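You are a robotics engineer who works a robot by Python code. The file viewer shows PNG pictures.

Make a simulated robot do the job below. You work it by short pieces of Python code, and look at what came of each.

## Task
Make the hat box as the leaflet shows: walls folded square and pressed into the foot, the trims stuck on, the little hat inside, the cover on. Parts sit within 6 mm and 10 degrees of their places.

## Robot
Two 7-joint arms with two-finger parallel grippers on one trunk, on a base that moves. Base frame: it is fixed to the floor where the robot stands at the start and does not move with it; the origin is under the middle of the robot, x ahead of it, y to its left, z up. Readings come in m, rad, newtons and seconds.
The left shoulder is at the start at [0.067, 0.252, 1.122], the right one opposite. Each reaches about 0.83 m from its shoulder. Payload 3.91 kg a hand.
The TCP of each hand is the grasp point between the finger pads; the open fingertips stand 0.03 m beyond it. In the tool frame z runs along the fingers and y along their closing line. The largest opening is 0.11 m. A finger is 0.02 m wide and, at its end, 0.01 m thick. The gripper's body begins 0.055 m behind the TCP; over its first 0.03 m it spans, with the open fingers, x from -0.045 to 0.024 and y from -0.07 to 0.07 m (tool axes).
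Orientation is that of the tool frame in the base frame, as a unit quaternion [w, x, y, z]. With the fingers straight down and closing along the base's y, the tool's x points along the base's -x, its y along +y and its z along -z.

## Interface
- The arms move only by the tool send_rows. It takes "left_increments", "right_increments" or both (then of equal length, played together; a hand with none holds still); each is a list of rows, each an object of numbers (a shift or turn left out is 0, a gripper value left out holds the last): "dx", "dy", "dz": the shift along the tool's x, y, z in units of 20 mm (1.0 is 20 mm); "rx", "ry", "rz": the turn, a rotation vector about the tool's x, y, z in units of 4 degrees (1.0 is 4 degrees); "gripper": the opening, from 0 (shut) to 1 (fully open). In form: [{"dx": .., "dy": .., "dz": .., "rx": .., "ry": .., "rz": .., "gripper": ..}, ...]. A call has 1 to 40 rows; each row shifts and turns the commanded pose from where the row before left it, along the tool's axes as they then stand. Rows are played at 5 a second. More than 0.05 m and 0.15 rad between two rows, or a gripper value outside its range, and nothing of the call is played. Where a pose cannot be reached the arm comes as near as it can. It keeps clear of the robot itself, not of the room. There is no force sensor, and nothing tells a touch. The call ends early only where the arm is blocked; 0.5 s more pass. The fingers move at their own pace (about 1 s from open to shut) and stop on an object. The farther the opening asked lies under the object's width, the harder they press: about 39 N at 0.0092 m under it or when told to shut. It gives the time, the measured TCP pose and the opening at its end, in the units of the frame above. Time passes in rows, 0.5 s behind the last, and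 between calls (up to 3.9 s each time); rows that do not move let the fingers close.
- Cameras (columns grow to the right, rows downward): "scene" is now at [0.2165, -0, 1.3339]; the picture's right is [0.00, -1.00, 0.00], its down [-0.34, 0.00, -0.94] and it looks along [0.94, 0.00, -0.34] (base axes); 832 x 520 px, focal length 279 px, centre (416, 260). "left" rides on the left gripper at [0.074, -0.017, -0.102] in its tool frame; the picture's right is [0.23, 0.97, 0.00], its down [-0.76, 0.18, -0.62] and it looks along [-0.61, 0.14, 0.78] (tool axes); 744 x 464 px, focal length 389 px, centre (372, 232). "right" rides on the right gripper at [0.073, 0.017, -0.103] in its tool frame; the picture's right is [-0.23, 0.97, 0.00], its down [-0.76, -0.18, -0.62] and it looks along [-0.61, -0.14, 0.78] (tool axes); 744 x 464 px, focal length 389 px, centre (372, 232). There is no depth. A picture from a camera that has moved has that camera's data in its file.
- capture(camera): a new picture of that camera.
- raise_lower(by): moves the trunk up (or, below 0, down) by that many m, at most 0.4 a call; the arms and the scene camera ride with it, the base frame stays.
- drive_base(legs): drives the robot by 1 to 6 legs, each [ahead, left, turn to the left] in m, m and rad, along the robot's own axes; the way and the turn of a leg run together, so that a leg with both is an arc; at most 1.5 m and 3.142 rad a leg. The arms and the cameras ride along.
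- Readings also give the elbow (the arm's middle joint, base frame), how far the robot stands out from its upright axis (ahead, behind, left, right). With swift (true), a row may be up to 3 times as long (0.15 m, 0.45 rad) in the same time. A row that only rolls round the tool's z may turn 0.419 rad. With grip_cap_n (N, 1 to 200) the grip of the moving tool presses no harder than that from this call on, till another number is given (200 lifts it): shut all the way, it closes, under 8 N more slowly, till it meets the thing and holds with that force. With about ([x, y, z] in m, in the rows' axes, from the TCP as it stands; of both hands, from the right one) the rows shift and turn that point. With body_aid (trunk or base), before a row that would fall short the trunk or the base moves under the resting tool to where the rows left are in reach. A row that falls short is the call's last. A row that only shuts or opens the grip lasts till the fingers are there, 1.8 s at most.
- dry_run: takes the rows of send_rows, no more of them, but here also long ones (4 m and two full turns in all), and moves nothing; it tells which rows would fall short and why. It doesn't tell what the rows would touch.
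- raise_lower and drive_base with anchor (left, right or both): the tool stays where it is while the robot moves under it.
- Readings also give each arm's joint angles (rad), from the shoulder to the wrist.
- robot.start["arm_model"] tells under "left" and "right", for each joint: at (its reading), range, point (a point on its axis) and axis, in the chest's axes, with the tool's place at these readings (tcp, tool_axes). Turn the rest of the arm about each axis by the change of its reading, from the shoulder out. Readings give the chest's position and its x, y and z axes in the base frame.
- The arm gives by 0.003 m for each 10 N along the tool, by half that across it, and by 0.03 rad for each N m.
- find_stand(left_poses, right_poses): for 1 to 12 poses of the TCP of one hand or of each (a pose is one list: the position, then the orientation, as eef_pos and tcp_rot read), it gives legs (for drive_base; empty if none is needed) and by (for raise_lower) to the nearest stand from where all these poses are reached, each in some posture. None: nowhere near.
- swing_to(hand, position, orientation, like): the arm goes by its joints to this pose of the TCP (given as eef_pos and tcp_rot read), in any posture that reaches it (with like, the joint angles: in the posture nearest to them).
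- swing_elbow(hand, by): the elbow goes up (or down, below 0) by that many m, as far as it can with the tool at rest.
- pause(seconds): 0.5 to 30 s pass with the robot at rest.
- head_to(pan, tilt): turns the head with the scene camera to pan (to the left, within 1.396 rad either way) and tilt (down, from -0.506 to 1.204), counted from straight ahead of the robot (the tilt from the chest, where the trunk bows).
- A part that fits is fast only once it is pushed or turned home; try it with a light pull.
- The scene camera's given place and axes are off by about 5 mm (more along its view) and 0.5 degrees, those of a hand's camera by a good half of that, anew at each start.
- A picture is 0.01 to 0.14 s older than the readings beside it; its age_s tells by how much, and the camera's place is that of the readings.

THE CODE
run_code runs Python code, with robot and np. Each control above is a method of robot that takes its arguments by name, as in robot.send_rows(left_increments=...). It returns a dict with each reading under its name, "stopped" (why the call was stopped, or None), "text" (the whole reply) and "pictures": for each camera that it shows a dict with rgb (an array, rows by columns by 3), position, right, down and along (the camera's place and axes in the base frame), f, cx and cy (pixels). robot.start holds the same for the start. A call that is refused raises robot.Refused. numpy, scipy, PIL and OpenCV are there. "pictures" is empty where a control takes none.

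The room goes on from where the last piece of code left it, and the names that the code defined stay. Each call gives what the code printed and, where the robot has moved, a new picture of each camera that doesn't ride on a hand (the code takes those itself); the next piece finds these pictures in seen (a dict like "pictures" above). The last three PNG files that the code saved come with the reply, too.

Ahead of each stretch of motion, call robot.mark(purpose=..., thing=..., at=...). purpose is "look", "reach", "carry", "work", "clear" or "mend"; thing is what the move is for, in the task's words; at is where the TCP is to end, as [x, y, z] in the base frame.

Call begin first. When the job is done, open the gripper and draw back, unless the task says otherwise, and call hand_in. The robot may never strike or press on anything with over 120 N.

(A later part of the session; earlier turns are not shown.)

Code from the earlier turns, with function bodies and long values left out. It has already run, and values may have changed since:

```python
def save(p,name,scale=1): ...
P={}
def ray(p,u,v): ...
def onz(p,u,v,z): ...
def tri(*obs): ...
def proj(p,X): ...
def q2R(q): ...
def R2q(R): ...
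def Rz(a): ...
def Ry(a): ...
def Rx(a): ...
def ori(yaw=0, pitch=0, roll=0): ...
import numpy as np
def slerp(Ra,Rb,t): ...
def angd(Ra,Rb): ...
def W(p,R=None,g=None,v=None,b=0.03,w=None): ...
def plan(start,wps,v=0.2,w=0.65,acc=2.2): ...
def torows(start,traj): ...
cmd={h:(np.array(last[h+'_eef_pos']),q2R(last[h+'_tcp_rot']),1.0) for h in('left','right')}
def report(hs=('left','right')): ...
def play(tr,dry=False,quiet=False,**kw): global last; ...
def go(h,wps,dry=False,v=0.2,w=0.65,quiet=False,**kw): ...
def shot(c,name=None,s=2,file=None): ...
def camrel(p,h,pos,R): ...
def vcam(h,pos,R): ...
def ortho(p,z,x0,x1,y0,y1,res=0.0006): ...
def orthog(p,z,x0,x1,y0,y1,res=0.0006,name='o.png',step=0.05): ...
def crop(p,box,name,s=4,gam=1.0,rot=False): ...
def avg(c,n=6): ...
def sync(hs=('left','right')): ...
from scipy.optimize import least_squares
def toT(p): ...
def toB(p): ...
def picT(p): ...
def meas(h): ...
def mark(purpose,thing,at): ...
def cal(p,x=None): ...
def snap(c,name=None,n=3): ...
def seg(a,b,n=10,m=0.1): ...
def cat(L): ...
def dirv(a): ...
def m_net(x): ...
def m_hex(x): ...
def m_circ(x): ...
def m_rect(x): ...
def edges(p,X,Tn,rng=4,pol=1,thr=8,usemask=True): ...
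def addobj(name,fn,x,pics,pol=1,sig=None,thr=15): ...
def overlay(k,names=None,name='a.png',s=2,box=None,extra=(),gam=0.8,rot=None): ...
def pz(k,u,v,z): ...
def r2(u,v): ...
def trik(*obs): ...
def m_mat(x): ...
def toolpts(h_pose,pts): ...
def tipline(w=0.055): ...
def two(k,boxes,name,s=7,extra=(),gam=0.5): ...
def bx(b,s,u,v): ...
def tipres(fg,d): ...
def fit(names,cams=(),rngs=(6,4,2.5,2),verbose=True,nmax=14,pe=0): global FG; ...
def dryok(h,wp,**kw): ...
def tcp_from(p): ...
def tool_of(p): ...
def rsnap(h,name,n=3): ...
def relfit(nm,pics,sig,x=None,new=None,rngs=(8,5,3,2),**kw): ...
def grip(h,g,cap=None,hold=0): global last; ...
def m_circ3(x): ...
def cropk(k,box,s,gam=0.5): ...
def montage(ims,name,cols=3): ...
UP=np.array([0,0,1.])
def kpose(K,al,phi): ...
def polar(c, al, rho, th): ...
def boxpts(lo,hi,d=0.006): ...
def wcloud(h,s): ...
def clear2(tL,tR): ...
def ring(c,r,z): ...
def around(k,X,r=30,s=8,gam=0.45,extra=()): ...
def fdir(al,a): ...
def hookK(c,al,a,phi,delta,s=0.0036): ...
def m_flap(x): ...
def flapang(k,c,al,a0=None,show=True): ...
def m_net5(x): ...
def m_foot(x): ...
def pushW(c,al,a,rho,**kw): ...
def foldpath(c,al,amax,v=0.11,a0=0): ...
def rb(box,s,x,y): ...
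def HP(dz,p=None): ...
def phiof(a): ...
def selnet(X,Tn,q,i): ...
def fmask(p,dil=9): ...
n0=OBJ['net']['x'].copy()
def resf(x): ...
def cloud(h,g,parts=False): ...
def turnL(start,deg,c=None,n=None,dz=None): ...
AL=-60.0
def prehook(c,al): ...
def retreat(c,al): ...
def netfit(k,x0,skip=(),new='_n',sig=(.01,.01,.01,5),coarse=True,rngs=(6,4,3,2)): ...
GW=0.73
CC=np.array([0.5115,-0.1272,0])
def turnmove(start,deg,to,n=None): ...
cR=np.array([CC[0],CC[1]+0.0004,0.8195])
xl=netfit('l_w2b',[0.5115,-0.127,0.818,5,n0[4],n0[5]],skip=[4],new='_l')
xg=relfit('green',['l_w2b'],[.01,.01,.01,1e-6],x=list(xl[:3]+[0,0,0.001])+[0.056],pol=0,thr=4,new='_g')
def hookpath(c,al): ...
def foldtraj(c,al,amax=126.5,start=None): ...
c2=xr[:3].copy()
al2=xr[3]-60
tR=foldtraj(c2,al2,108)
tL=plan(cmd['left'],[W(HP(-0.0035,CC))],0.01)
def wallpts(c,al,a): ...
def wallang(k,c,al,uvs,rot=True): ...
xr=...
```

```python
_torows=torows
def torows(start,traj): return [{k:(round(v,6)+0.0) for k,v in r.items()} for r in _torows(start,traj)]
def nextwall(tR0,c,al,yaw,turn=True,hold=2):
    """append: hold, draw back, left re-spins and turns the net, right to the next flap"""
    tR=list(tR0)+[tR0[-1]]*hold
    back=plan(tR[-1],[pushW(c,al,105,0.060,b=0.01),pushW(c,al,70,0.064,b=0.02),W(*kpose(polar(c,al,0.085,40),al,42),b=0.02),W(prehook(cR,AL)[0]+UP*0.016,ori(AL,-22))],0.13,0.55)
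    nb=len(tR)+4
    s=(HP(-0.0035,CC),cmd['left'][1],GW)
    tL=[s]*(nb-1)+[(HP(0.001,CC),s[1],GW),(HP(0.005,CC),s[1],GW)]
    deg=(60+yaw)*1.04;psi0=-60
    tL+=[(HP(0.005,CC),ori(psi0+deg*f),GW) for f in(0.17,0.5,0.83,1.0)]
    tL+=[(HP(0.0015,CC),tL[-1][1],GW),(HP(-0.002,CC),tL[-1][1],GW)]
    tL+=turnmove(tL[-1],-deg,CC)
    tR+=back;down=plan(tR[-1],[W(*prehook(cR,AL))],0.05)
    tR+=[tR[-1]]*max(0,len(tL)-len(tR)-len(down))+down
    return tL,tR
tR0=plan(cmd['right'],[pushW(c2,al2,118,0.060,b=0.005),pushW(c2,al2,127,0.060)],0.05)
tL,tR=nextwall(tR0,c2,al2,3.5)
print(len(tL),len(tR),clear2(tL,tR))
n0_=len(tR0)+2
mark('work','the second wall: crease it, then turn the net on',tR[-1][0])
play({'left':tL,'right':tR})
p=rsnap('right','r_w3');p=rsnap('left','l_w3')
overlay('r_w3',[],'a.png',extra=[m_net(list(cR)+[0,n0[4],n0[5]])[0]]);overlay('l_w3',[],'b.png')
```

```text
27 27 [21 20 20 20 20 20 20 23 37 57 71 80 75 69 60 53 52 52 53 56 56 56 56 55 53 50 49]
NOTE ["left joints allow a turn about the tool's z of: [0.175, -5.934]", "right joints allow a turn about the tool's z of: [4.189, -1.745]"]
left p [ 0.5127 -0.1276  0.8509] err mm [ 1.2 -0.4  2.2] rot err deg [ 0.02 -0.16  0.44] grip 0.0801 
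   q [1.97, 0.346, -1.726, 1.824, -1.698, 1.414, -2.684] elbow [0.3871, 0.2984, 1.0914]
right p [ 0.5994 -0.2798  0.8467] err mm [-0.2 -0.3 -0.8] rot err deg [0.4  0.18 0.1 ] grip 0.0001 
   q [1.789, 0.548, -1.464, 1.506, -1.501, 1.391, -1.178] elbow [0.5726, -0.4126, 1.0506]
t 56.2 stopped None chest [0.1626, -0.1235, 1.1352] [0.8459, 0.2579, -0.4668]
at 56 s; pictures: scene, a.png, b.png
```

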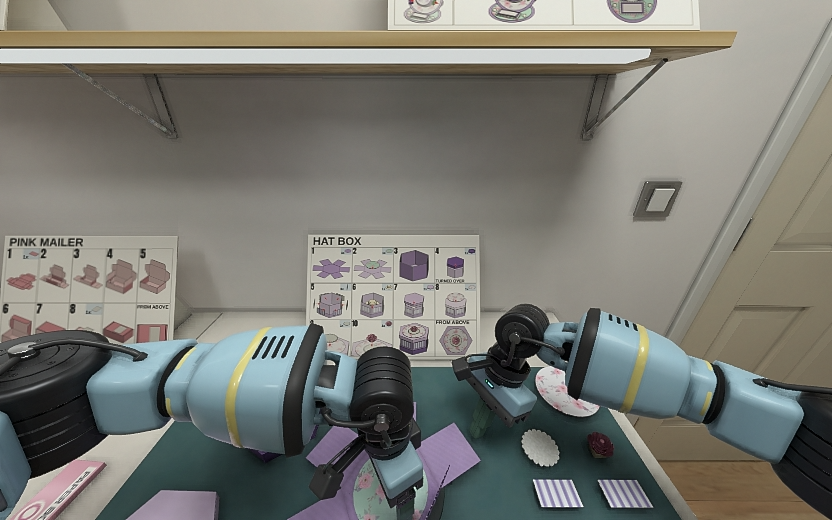

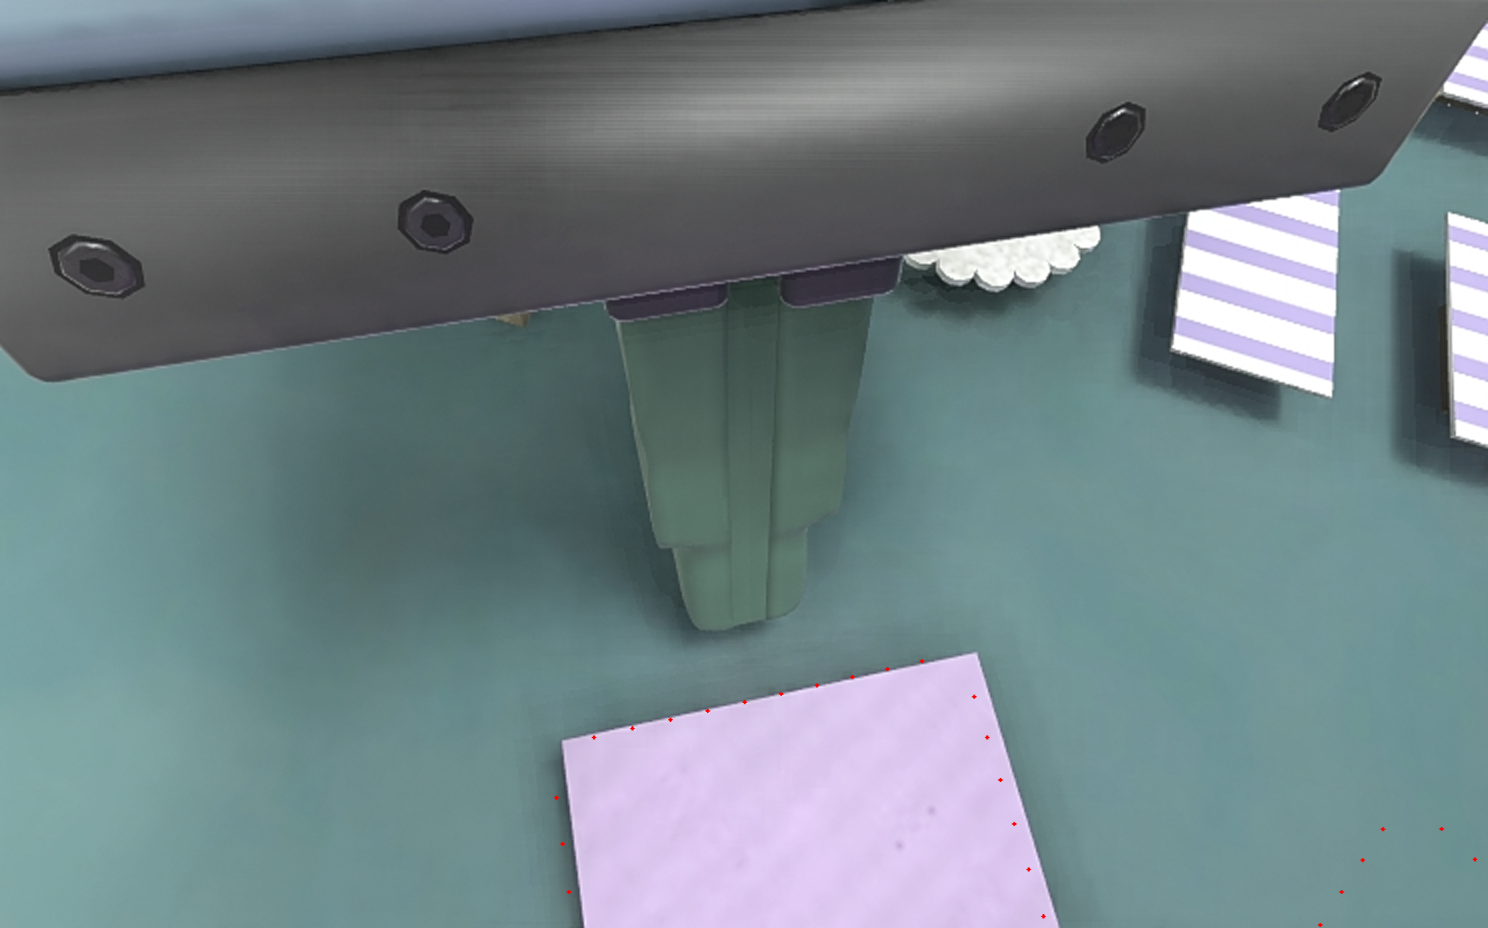

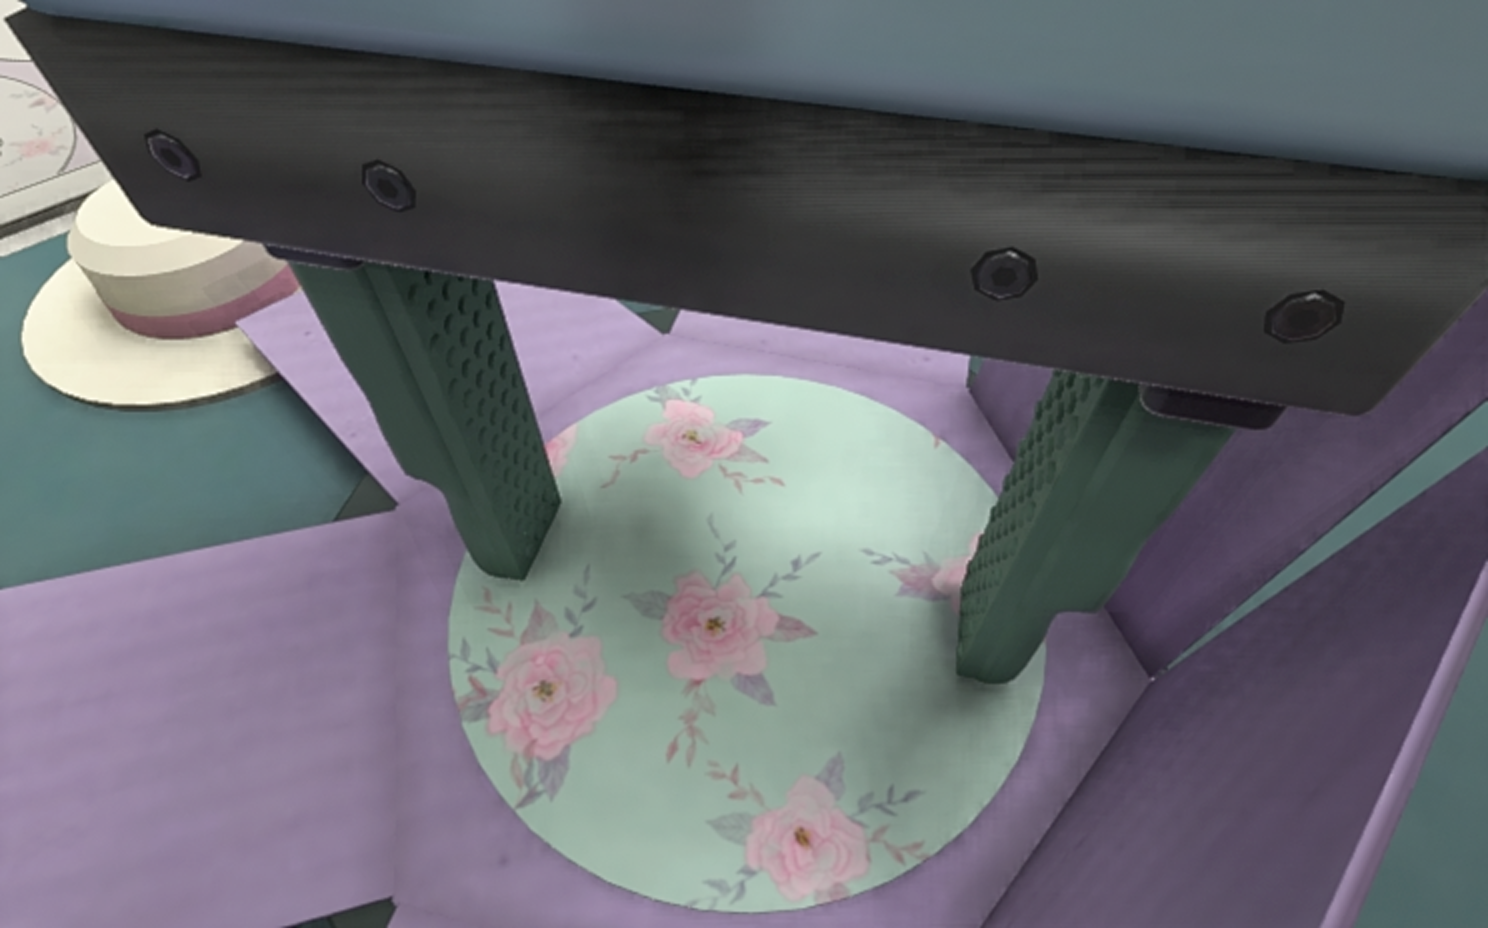

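```python
def locate(k):
    xr=netfit(k,[cR[0],cR[1],0.8197,-0.5,n0[4],n0[5]],skip=[0,1,2,3,4],new='_r',coarse=False,sig=(.003,.003,.0004,5),rngs=(14,8,4,3,2));return xr[:3].copy(),xr[3]-60
def dofold(k,name,amax=127):
    c,al=locate(k)
    tR=foldtraj(c,al,amax);tL=plan(cmd['left'],[W(HP(-0.0035,CC))],0.01)
    mark('work',name+': fold it up',tR[-1][0])
    play({'left':tL,'right':tR})
    rsnap('right',k+'c');rsnap('left',k.replace('r_','l_')+'c')
    overlay(k+'c',[],'a.png');return c,al
c3,al3=dofold('r_w3','the third wall')
```

```text
_r [ 0.5117 -0.1266  0.8209 -1.0289  0.1451  0.0368] r_w3:18/0.07
NOTE ["left joints allow a turn about the tool's z of: [0.175, -5.934]", "right joints allow a turn about the tool's z of: [5.236, -1.745]"]
left p [ 0.5124 -0.1271  0.8508] err mm [0.9 0.1 3.6] rot err deg [ 0.09 -0.07  0.44] grip 0.0801 
   q [1.965, 0.346, -1.728, 1.822, -1.702, 1.41, -2.688] elbow [0.3893, 0.2972, 1.0934]
right p [ 0.5422 -0.1834  0.8762] err mm [-0.  -1.8  0.6] rot err deg [ 0.08  0.18 -0.25] grip 0.0001 
   q [1.501, 0.487, -1.213, 1.438, -0.988, 1.258, -1.395] elbow [0.5467, -0.4057, 0.9761]
t 60.3 stopped None chest [0.1619, -0.122, 1.135] [0.8472, 0.2583, -0.4642]
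at 60 s; pictures: scene, a.png
```

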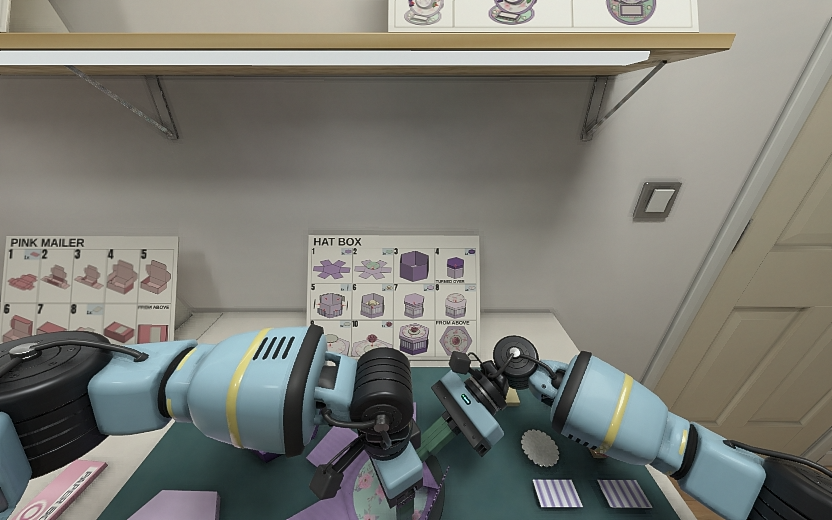

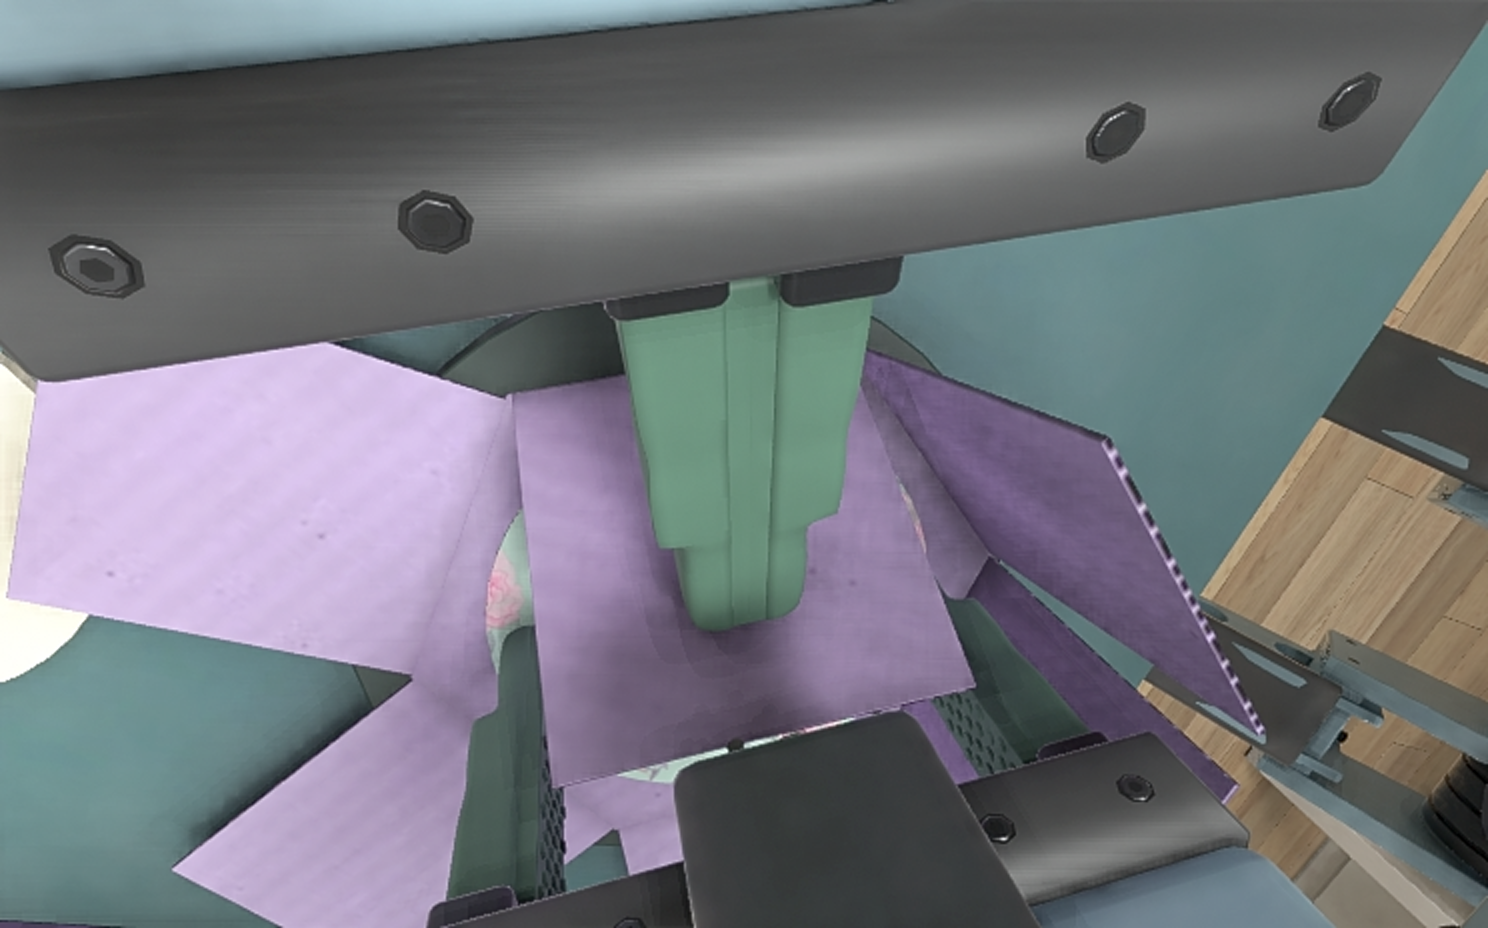

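```python
xr=netfit('r_w3c',[c3[0],c3[1],0.8195,al3+60,n0[4],n0[5]],skip=[3,4,5],new='_r',coarse=False,sig=(.01,.01,.001,5),rngs=(8,6,3,2))
wallang('r_w3c',xr,xr[3]-120,[(1106,439),(1264,735)])
wallang('r_w3c',xr,xr[3]-60,[(555,788),(975,686)])
overlay('l_w3c',[],'b.png')
```

```text
_r [ 0.5114 -0.1256  0.8188 -1.0696  0.1451  0.0368] r_w3c:33/0.27
r_w3c angle [81.5433] [3.2 3.2 2.7 3.3]
r_w3c angle [126.4218] [1.7 1.9 2.9 1. ]
at 60 s; pictures: b.png
```

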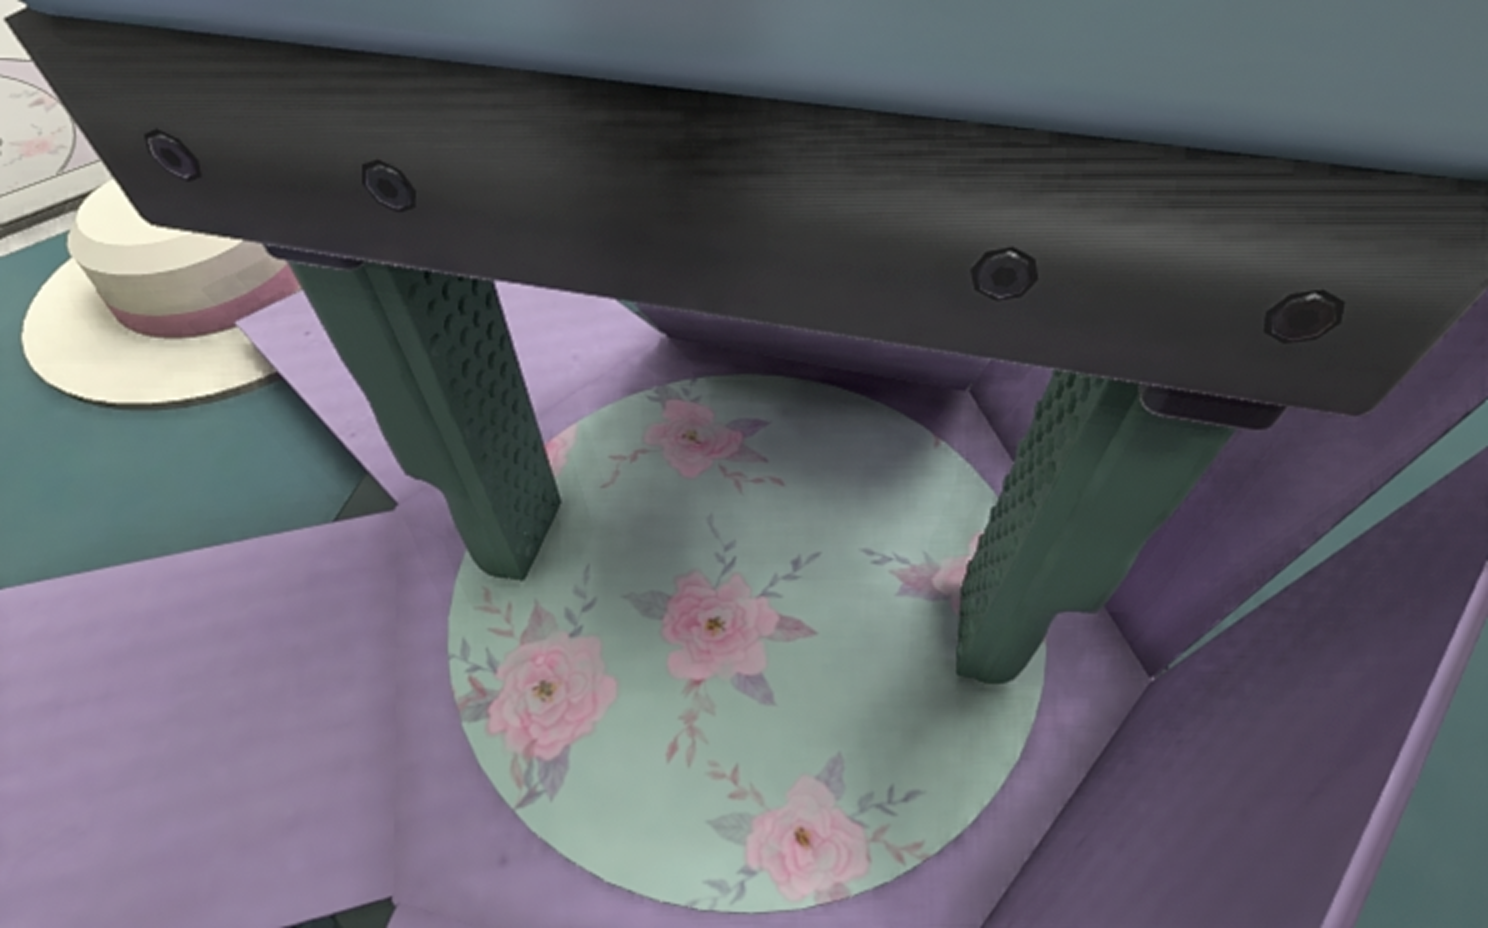

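```python
tR0=plan(cmd['right'],[pushW(c3,al3,130,0.060)],0.02)
tL,tR=nextwall(tR0,c3,al3,al3+60,hold=3)
print(len(tL),clear2(tL,tR).min())
mark('work','the third wall: crease it, then turn the net on',tR[-1][0])
play({'left':tL,'right':tR})
p=rsnap('right','r_w4');p=rsnap('left','l_w4')
overlay('r_w4',[],'a.png',extra=[m_net(list(cR)+[0,n0[4],n0[5]])[0]]);overlay('l_w4',[],'b.png')
```

```text
26 19
NOTE ["left joints allow a turn about the tool's z of: [0.175, -5.934]", "right joints allow a turn about the tool's z of: [4.189, -1.745]"]
left p [ 0.5128 -0.1274  0.8509] err mm [ 1.3 -0.2  2.2] rot err deg [-0.23 -0.11  0.65] grip 0.0802 
   q [1.965, 0.347, -1.726, 1.824, -1.702, 1.408, -2.684] elbow [0.3876, 0.2995, 1.0937]
right p [ 0.5977 -0.2804  0.8464] err mm [-1.9 -0.9 -1.1] rot err deg [ 0.35 -0.07  0.07] grip 0.0001 
   q [1.787, 0.55, -1.468, 1.506, -1.501, 1.389, -1.178] elbow [0.5727, -0.4135, 1.0482]
t 65.8 stopped None chest [0.1622, -0.1219, 1.1345] [0.8467, 0.2582, -0.4652]
at 66 s; pictures: scene, a.png, b.png
```

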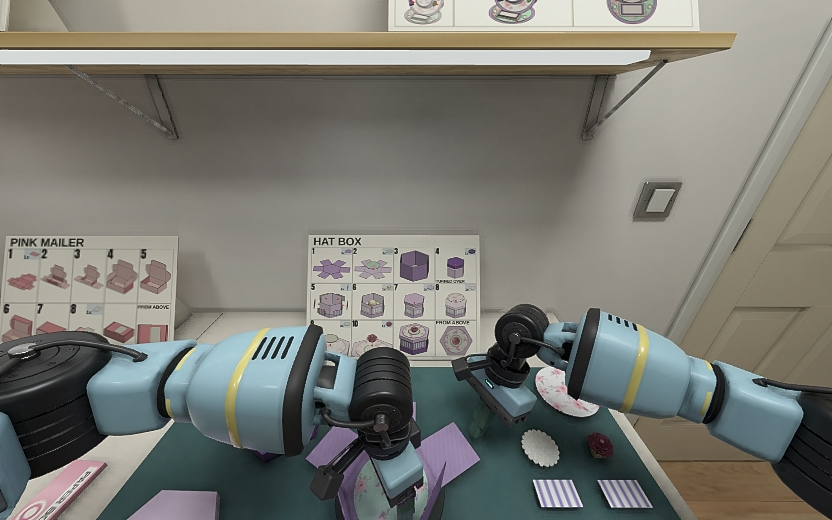

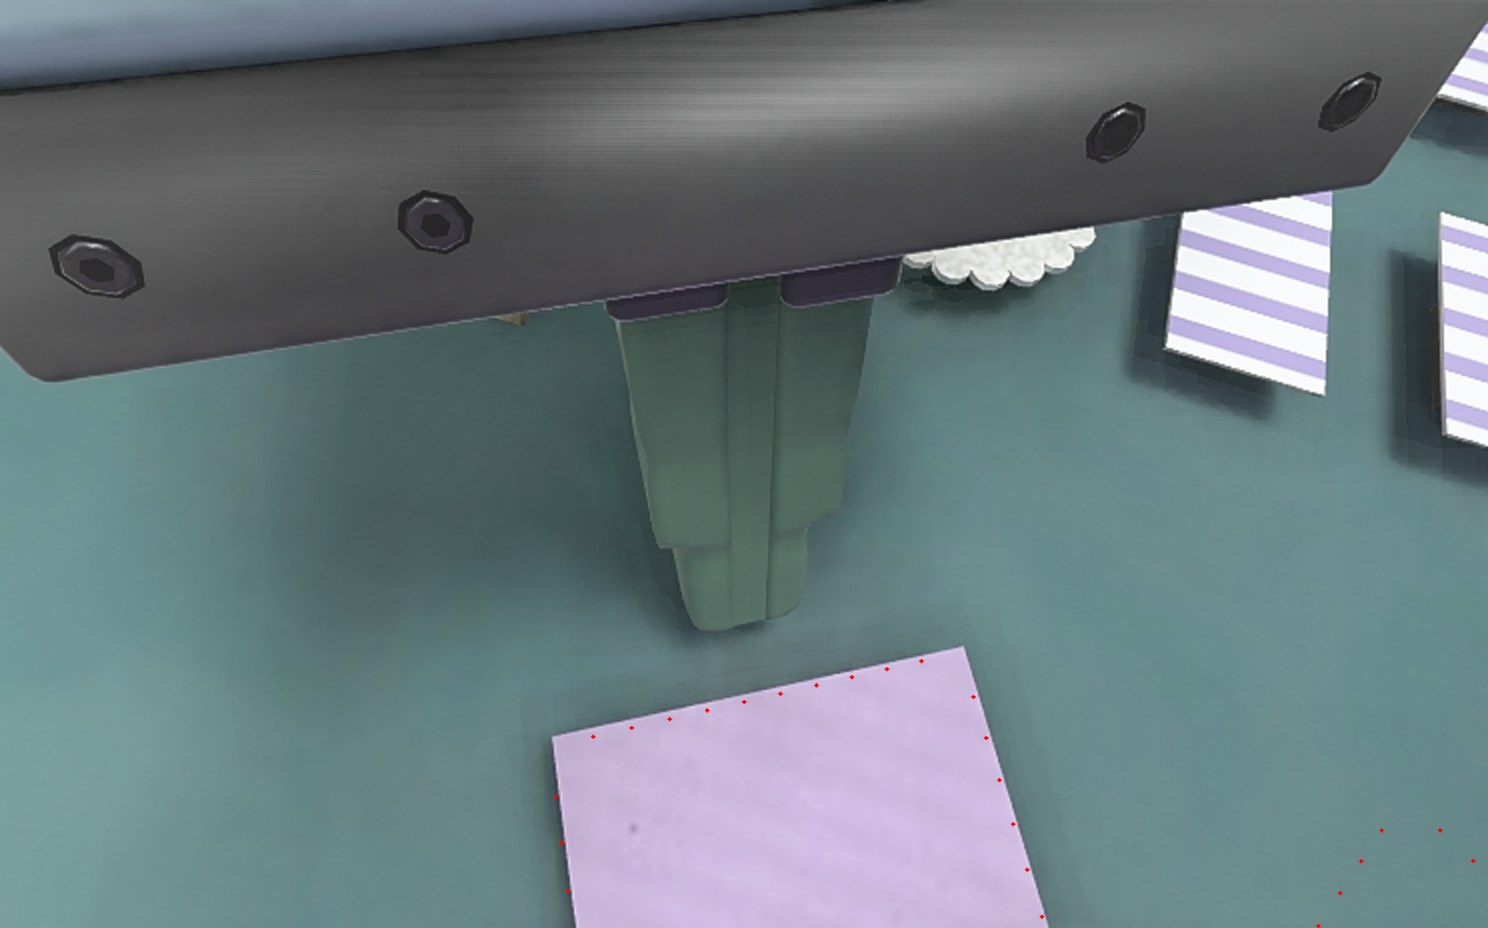

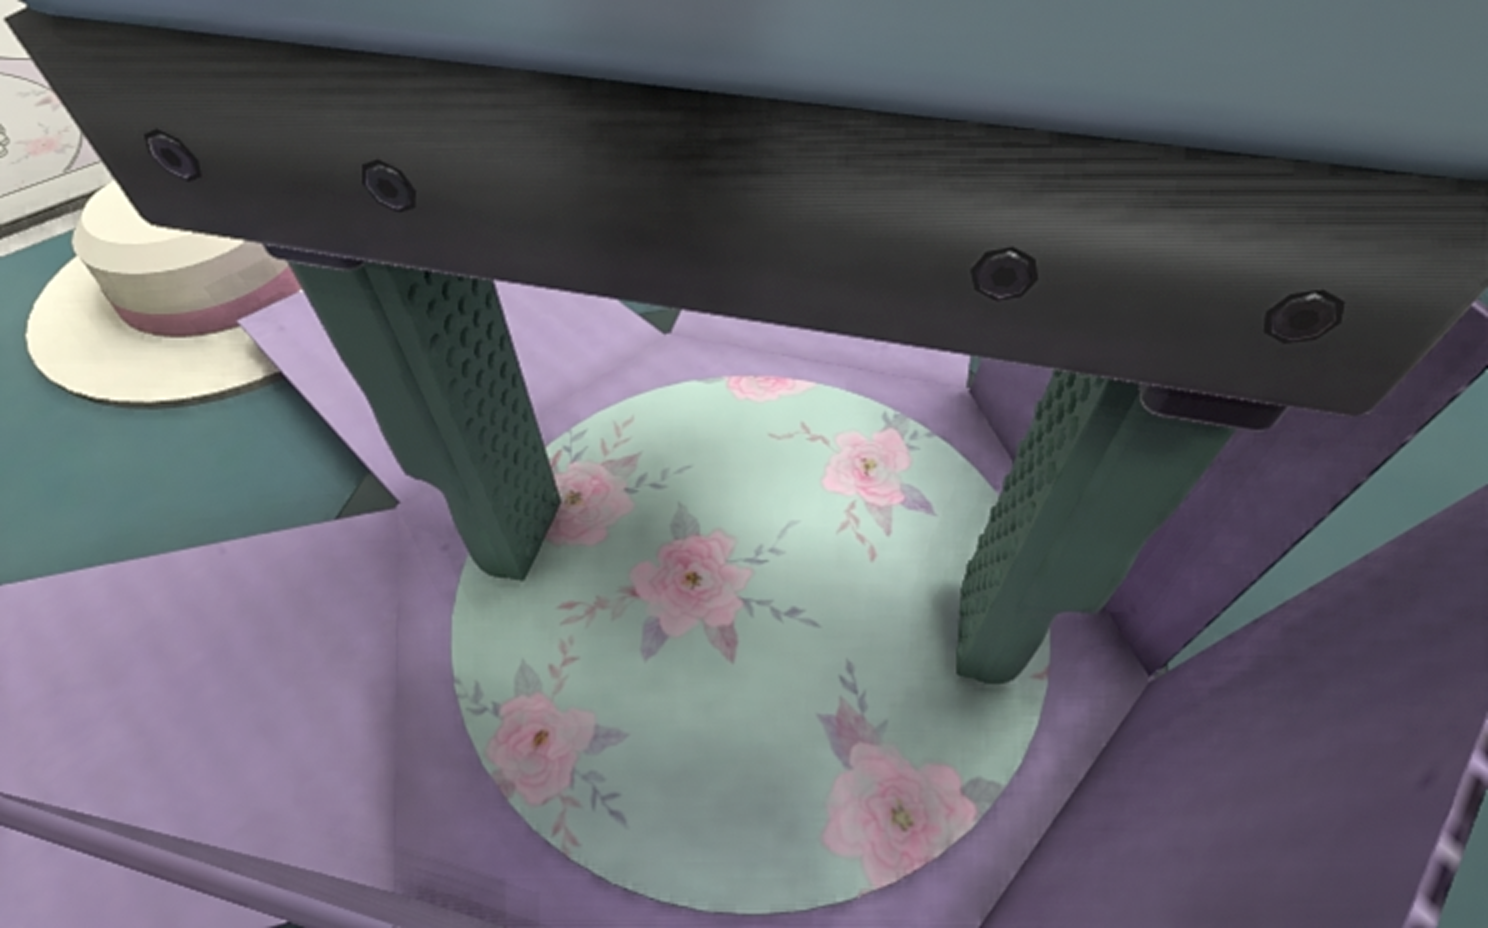

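```python
c4,al4=dofold('r_w4','the fourth wall',130)
```

```text
_r [ 0.5125 -0.1276  0.8202 -0.5027  0.1451  0.0368] r_w4:19/0.05
NOTE ["left joints allow a turn about the tool's z of: [0.175, -5.934]", "right joints allow a turn about the tool's z of: [5.236, -1.571]"]
left p [ 0.5127 -0.1275  0.8508] err mm [ 1.2 -0.3  3.6] rot err deg [-0.23 -0.11  0.44] grip 0.0801 
   q [1.967, 0.347, -1.726, 1.822, -1.702, 1.41, -2.688] elbow [0.389, 0.2979, 1.0901]
right p [ 0.5429 -0.1841  0.8742] err mm [ 0.4 -3.4  0.4] rot err deg [0.43 0.13 0.06] grip 0.0001 
   q [1.51, 0.483, -1.22, 1.428, -0.981, 1.267, -1.41] elbow [0.5472, -0.4059, 0.9751]
t 69.8 stopped None chest [0.1626, -0.1218, 1.1353] [0.8468, 0.2581, -0.4651]
at 70 s; pictures: scene, a.png
```

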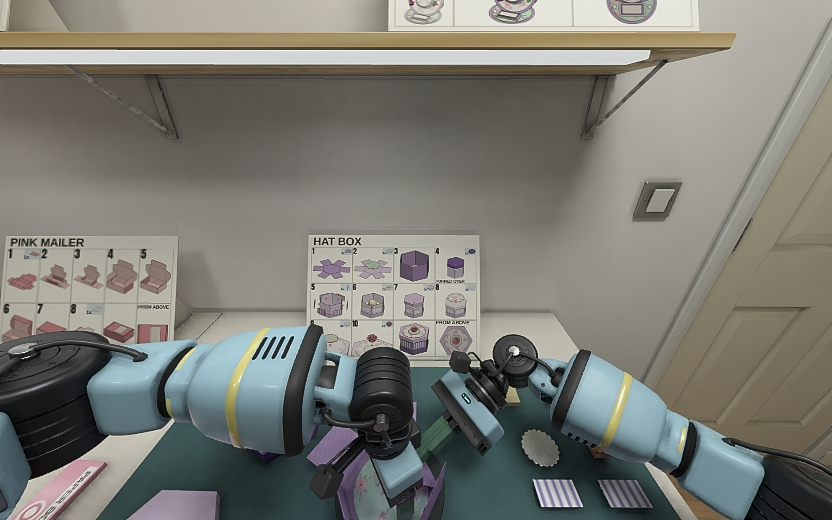

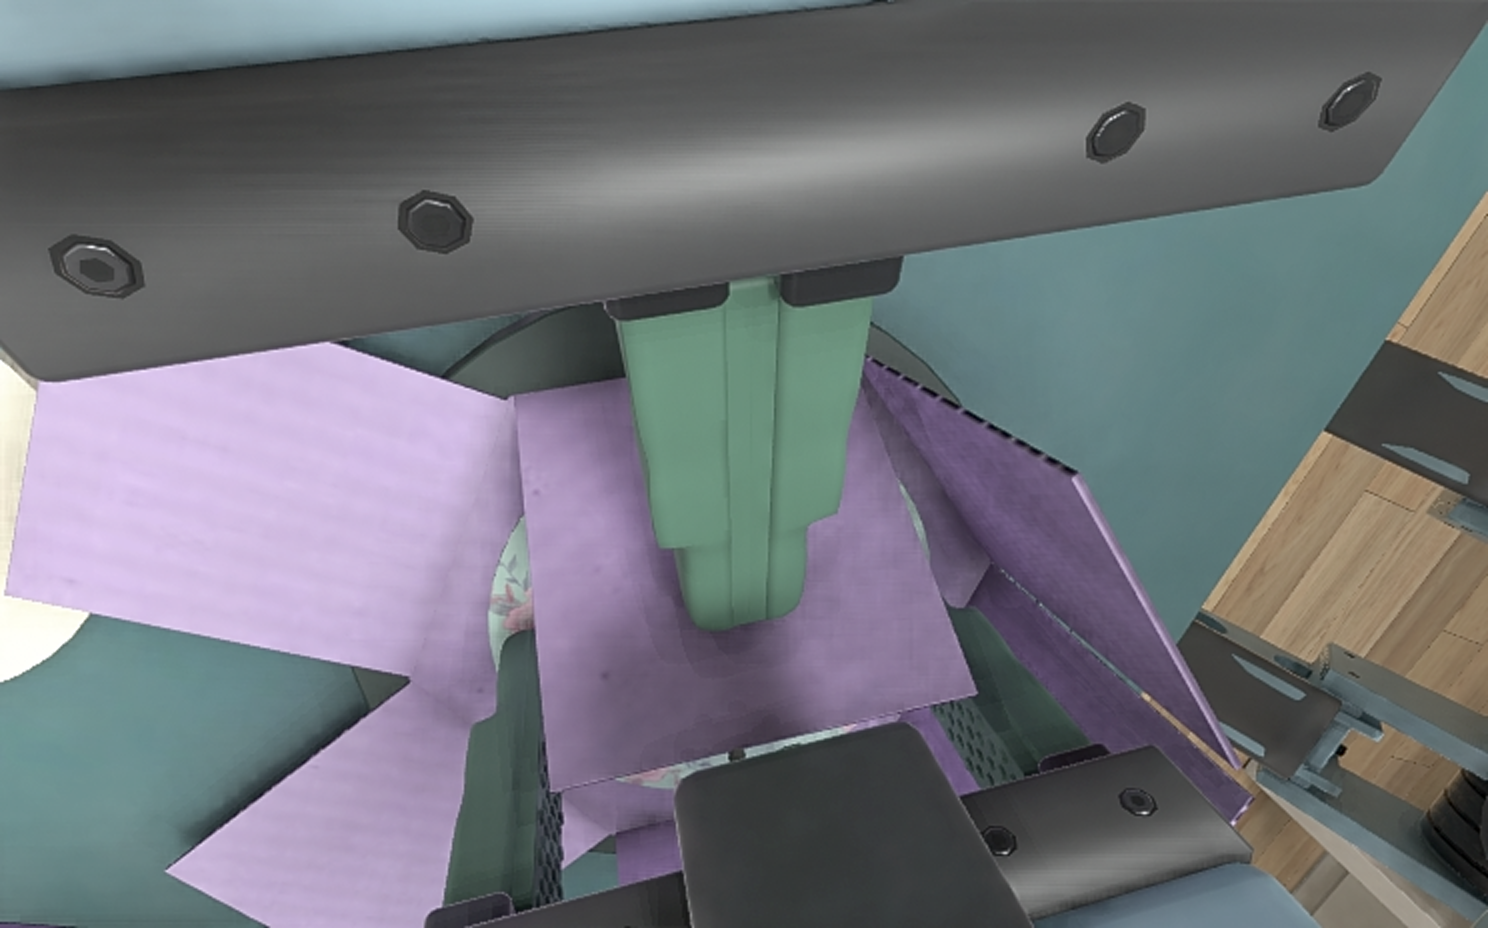

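```python
xr=netfit('r_w4c',[c4[0],c4[1],0.8190,al4+60,n0[4],n0[5]],skip=[2,3,4,5],new='_r',coarse=False,sig=(.01,.01,.001,5),rngs=(8,6,3,2))
wallang('r_w4c',xr,xr[3]-120,[(1076,474),(1243,768)])
tL,tR=nextwall([cmd['right']],c4,al4,al4+60,hold=3)
mark('work','the fourth wall: crease it, then turn the net on',tR[-1][0])
play({'left':tL,'right':tR})
p=rsnap('right','r_w5');p=rsnap('left','l_w5')
overlay('l_w5',[],'b.png')
c5,al5=locate('r_w5')
if abs(al5+60)<4 and np.linalg.norm(c5-cR)<0.004: c5,al5=dofold('r_w5','the fifth wall',130)
```

```text
_r [ 0.5112 -0.1245  0.8185 -1.1427  0.1451  0.0368] r_w4c:29/0.32
r_w4c angle [85.9417] [-0.1  1.   2.2  1.3]
NOTE ["left joints allow a turn about the tool's z of: [0.175, -5.934]", "right joints allow a turn about the tool's z of: [4.189, -1.745]"]
left p [ 0.5116 -0.1272  0.8503] err mm [ 0.1 -0.   1.6] rot err deg [-0.23 -0.11  0.65] grip 0.0802 
   q [1.965, 0.347, -1.728, 1.822, -1.702, 1.407, -2.686] elbow [0.3882, 0.3015, 1.0912]
right p [ 0.5984 -0.28    0.8468] err mm [-1.3 -0.5 -0.7] rot err deg [ 0.23  0.19 -0.14] grip 0.0001 
   q [1.789, 0.546, -1.473, 1.503, -1.499, 1.388, -1.178] elbow [0.5739, -0.4127, 1.0488]
t 75.1 stopped None chest [0.1626, -0.1213, 1.1352] [0.8473, 0.2583, -0.4641]
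_r [ 0.5116 -0.1253  0.82    1.1865  0.1451  0.0368] r_w5:18/0.03
_r [ 0.5116 -0.1253  0.82    1.1865  0.1451  0.0368] r_w5:18/0.03
NOTE ["left joints allow a turn about the tool's z of: [0.175, -5.934]", "right joints allow a turn about the tool's z of: [5.236, -1.571]"]
left p [ 0.5116 -0.1273  0.8502] err mm [ 0.1 -0.1  3. ] rot err deg [-0.07 -0.09  0.44] grip 0.0802 
   q [1.986, 0.344, -1.745, 1.824, -1.688, 1.395, -2.686] elbow [0.3917, 0.2992, 1.0989]
right p [ 0.544  -0.1803  0.8758] err mm [ 0.8 -2.9  2.1] rot err deg [ 0.38 -0.09 -0.24] grip 0.0001 
   q [1.525, 0.463, -1.232, 1.403, -0.972, 1.288, -1.429] elbow [0.5522, -0.3974, 0.9763]
t 79.3 stopped None chest [0.1617, -0.1217, 1.1347] [0.8463, 0.258, -0.4661]
at 79 s; pictures: scene, b.png, a.png
```

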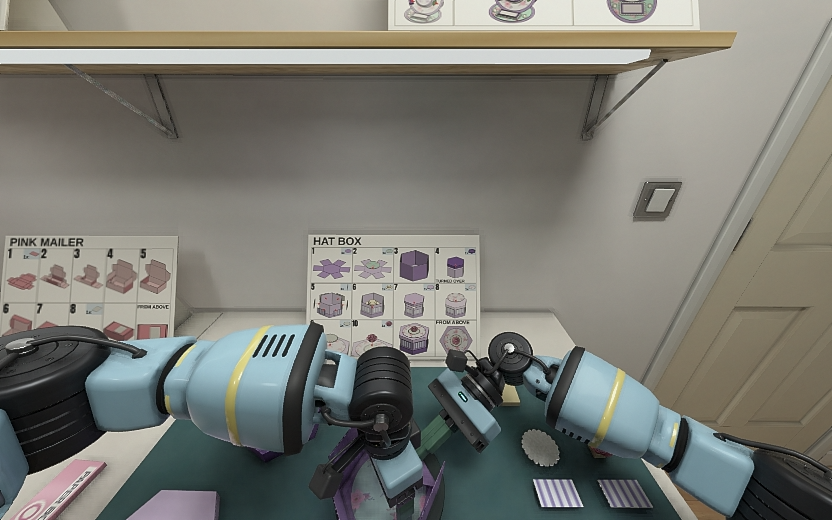

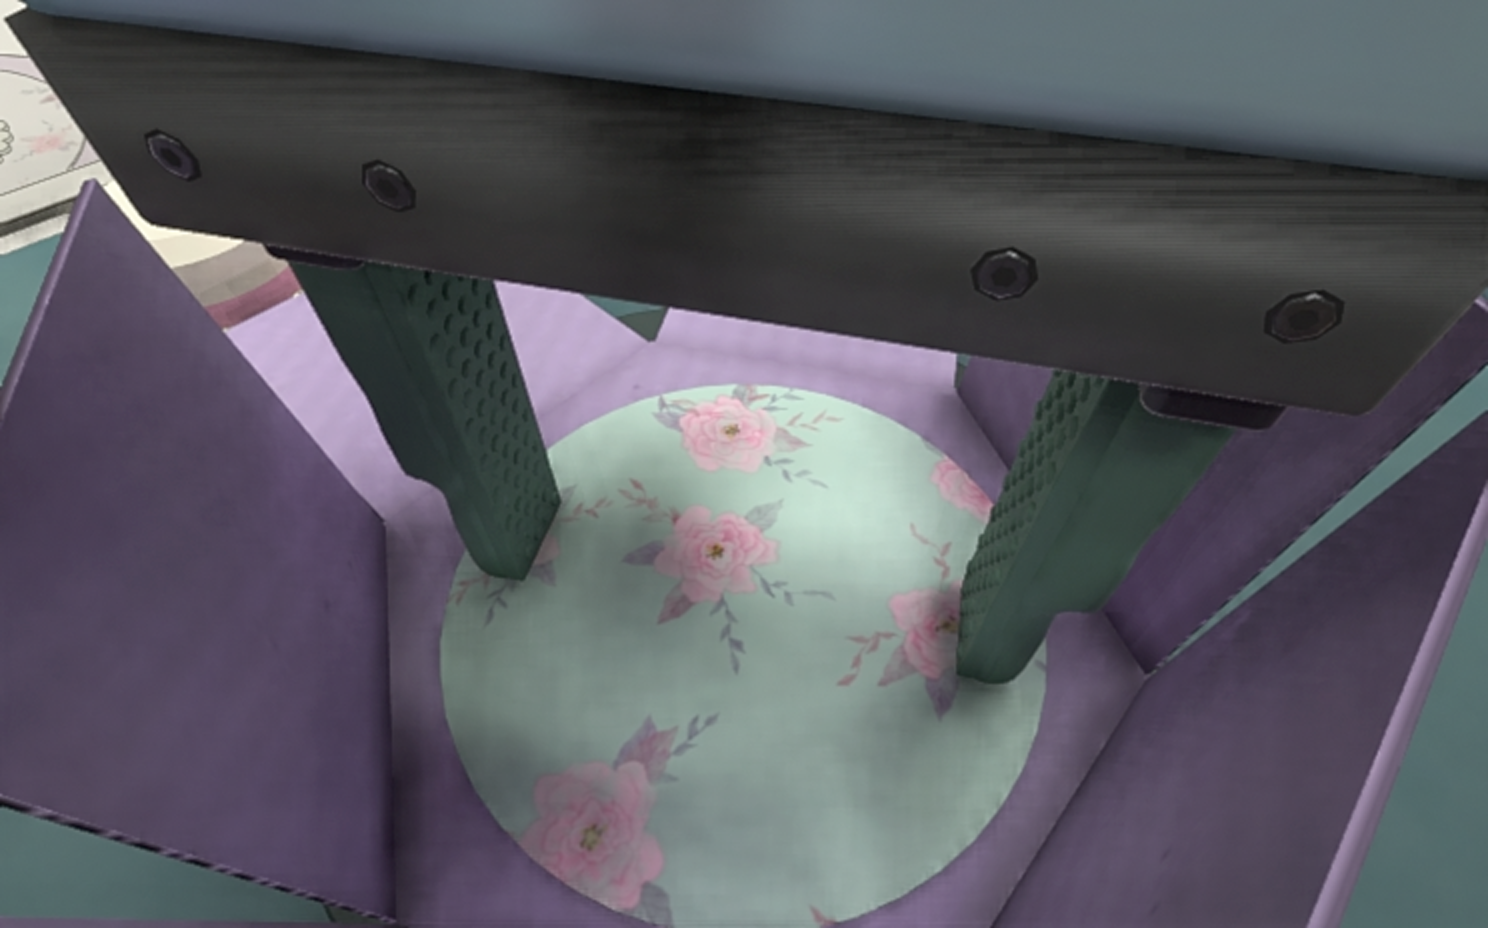

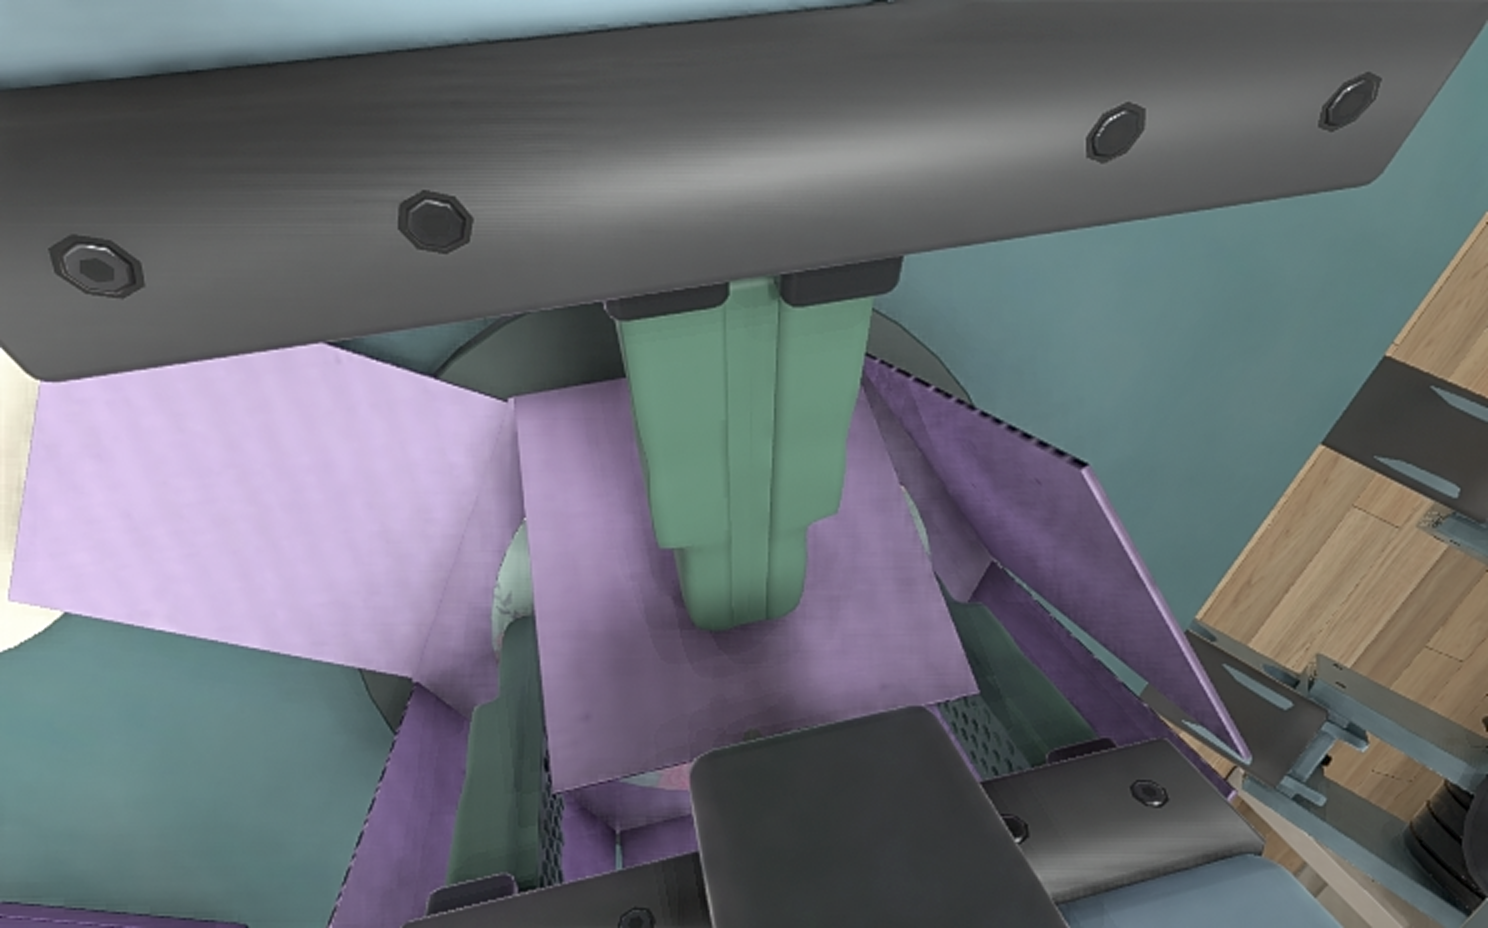

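```python
xg=relfit('green',['l_w5c'],[.01,.01,.01,1e-6],x=[CC[0],CC[1]+.002,0.8165,0.056],pol=0,thr=4,new='_g')
cR=np.array([0.5112,-0.1245,0.8197])
tL,tR=nextwall([cmd['right']],c5,al5,al5+60,hold=4)
mark('work','the fifth wall: crease it, then turn the net on',tR[-1][0])
play({'left':tL,'right':tR})
p=rsnap('right','r_w6');p=rsnap('left','l_w6')
overlay('l_w6',[],'b.png')
c6,al6=locate('r_w6')
if abs(al6+60)<4 and np.linalg.norm(c6-cR)<0.004: c6,al6=dofold('r_w6','the sixth wall',130)
```

```text
_g [ 0.51   -0.1257  0.8166  0.056 ] l_w5c:42/0.11
NOTE ["left joints allow a turn about the tool's z of: [0.175, -5.934]", "right joints allow a turn about the tool's z of: [4.189, -1.745]"]
left p [ 0.5118 -0.1284  0.8508] err mm [ 0.3 -1.2  2.1] rot err deg [-0.05 -0.25  0.55] grip 0.0801 
   q [1.977, 0.344, -1.737, 1.824, -1.695, 1.401, -2.684] elbow [0.3881, 0.2994, 1.096]
right p [ 0.5993 -0.2769  0.8461] err mm [-0.   0.2 -1.6] rot err deg [ 0.31  0.27 -0.03] grip 0.0001 
   q [1.803, 0.541, -1.491, 1.501, -1.487, 1.379, -1.175] elbow [0.5743, -0.4084, 1.0516]
t 85.1 stopped None chest [0.1617, -0.1215, 1.135] [0.8464, 0.2581, -0.4658]
_r [ 0.5133 -0.1259  0.8207 -1.0122  0.1451  0.0368] r_w6:19/0.04
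_r [ 0.5133 -0.1259  0.8207 -1.0122  0.1451  0.0368] r_w6:19/0.04
NOTE ["left joints allow a turn about the tool's z of: [0.175, -5.934]", "right joints allow a turn about the tool's z of: [5.236, -1.745]"]
left p [ 0.5117 -0.1281  0.8508] err mm [ 0.2 -0.9  3.6] rot err deg [-0.14 -0.18  0.29] grip 0.0801 
   q [1.974, 0.344, -1.738, 1.822, -1.696, 1.4, -2.686] elbow [0.3887, 0.297, 1.095]
right p [ 0.5441 -0.181   0.8755] err mm [ 1.2 -1.7  1.1] rot err deg [ 0.21 -0.08  0.03] grip 0.0001 
   q [1.518, 0.483, -1.239, 1.433, -0.972, 1.244, -1.407] elbow [0.549, -0.4019, 0.9765]
t 89.1 stopped None chest [0.1603, -0.1226, 1.135] [0.8474, 0.2584, -0.4639]
at 89 s; pictures: scene, b.png, a.png
```

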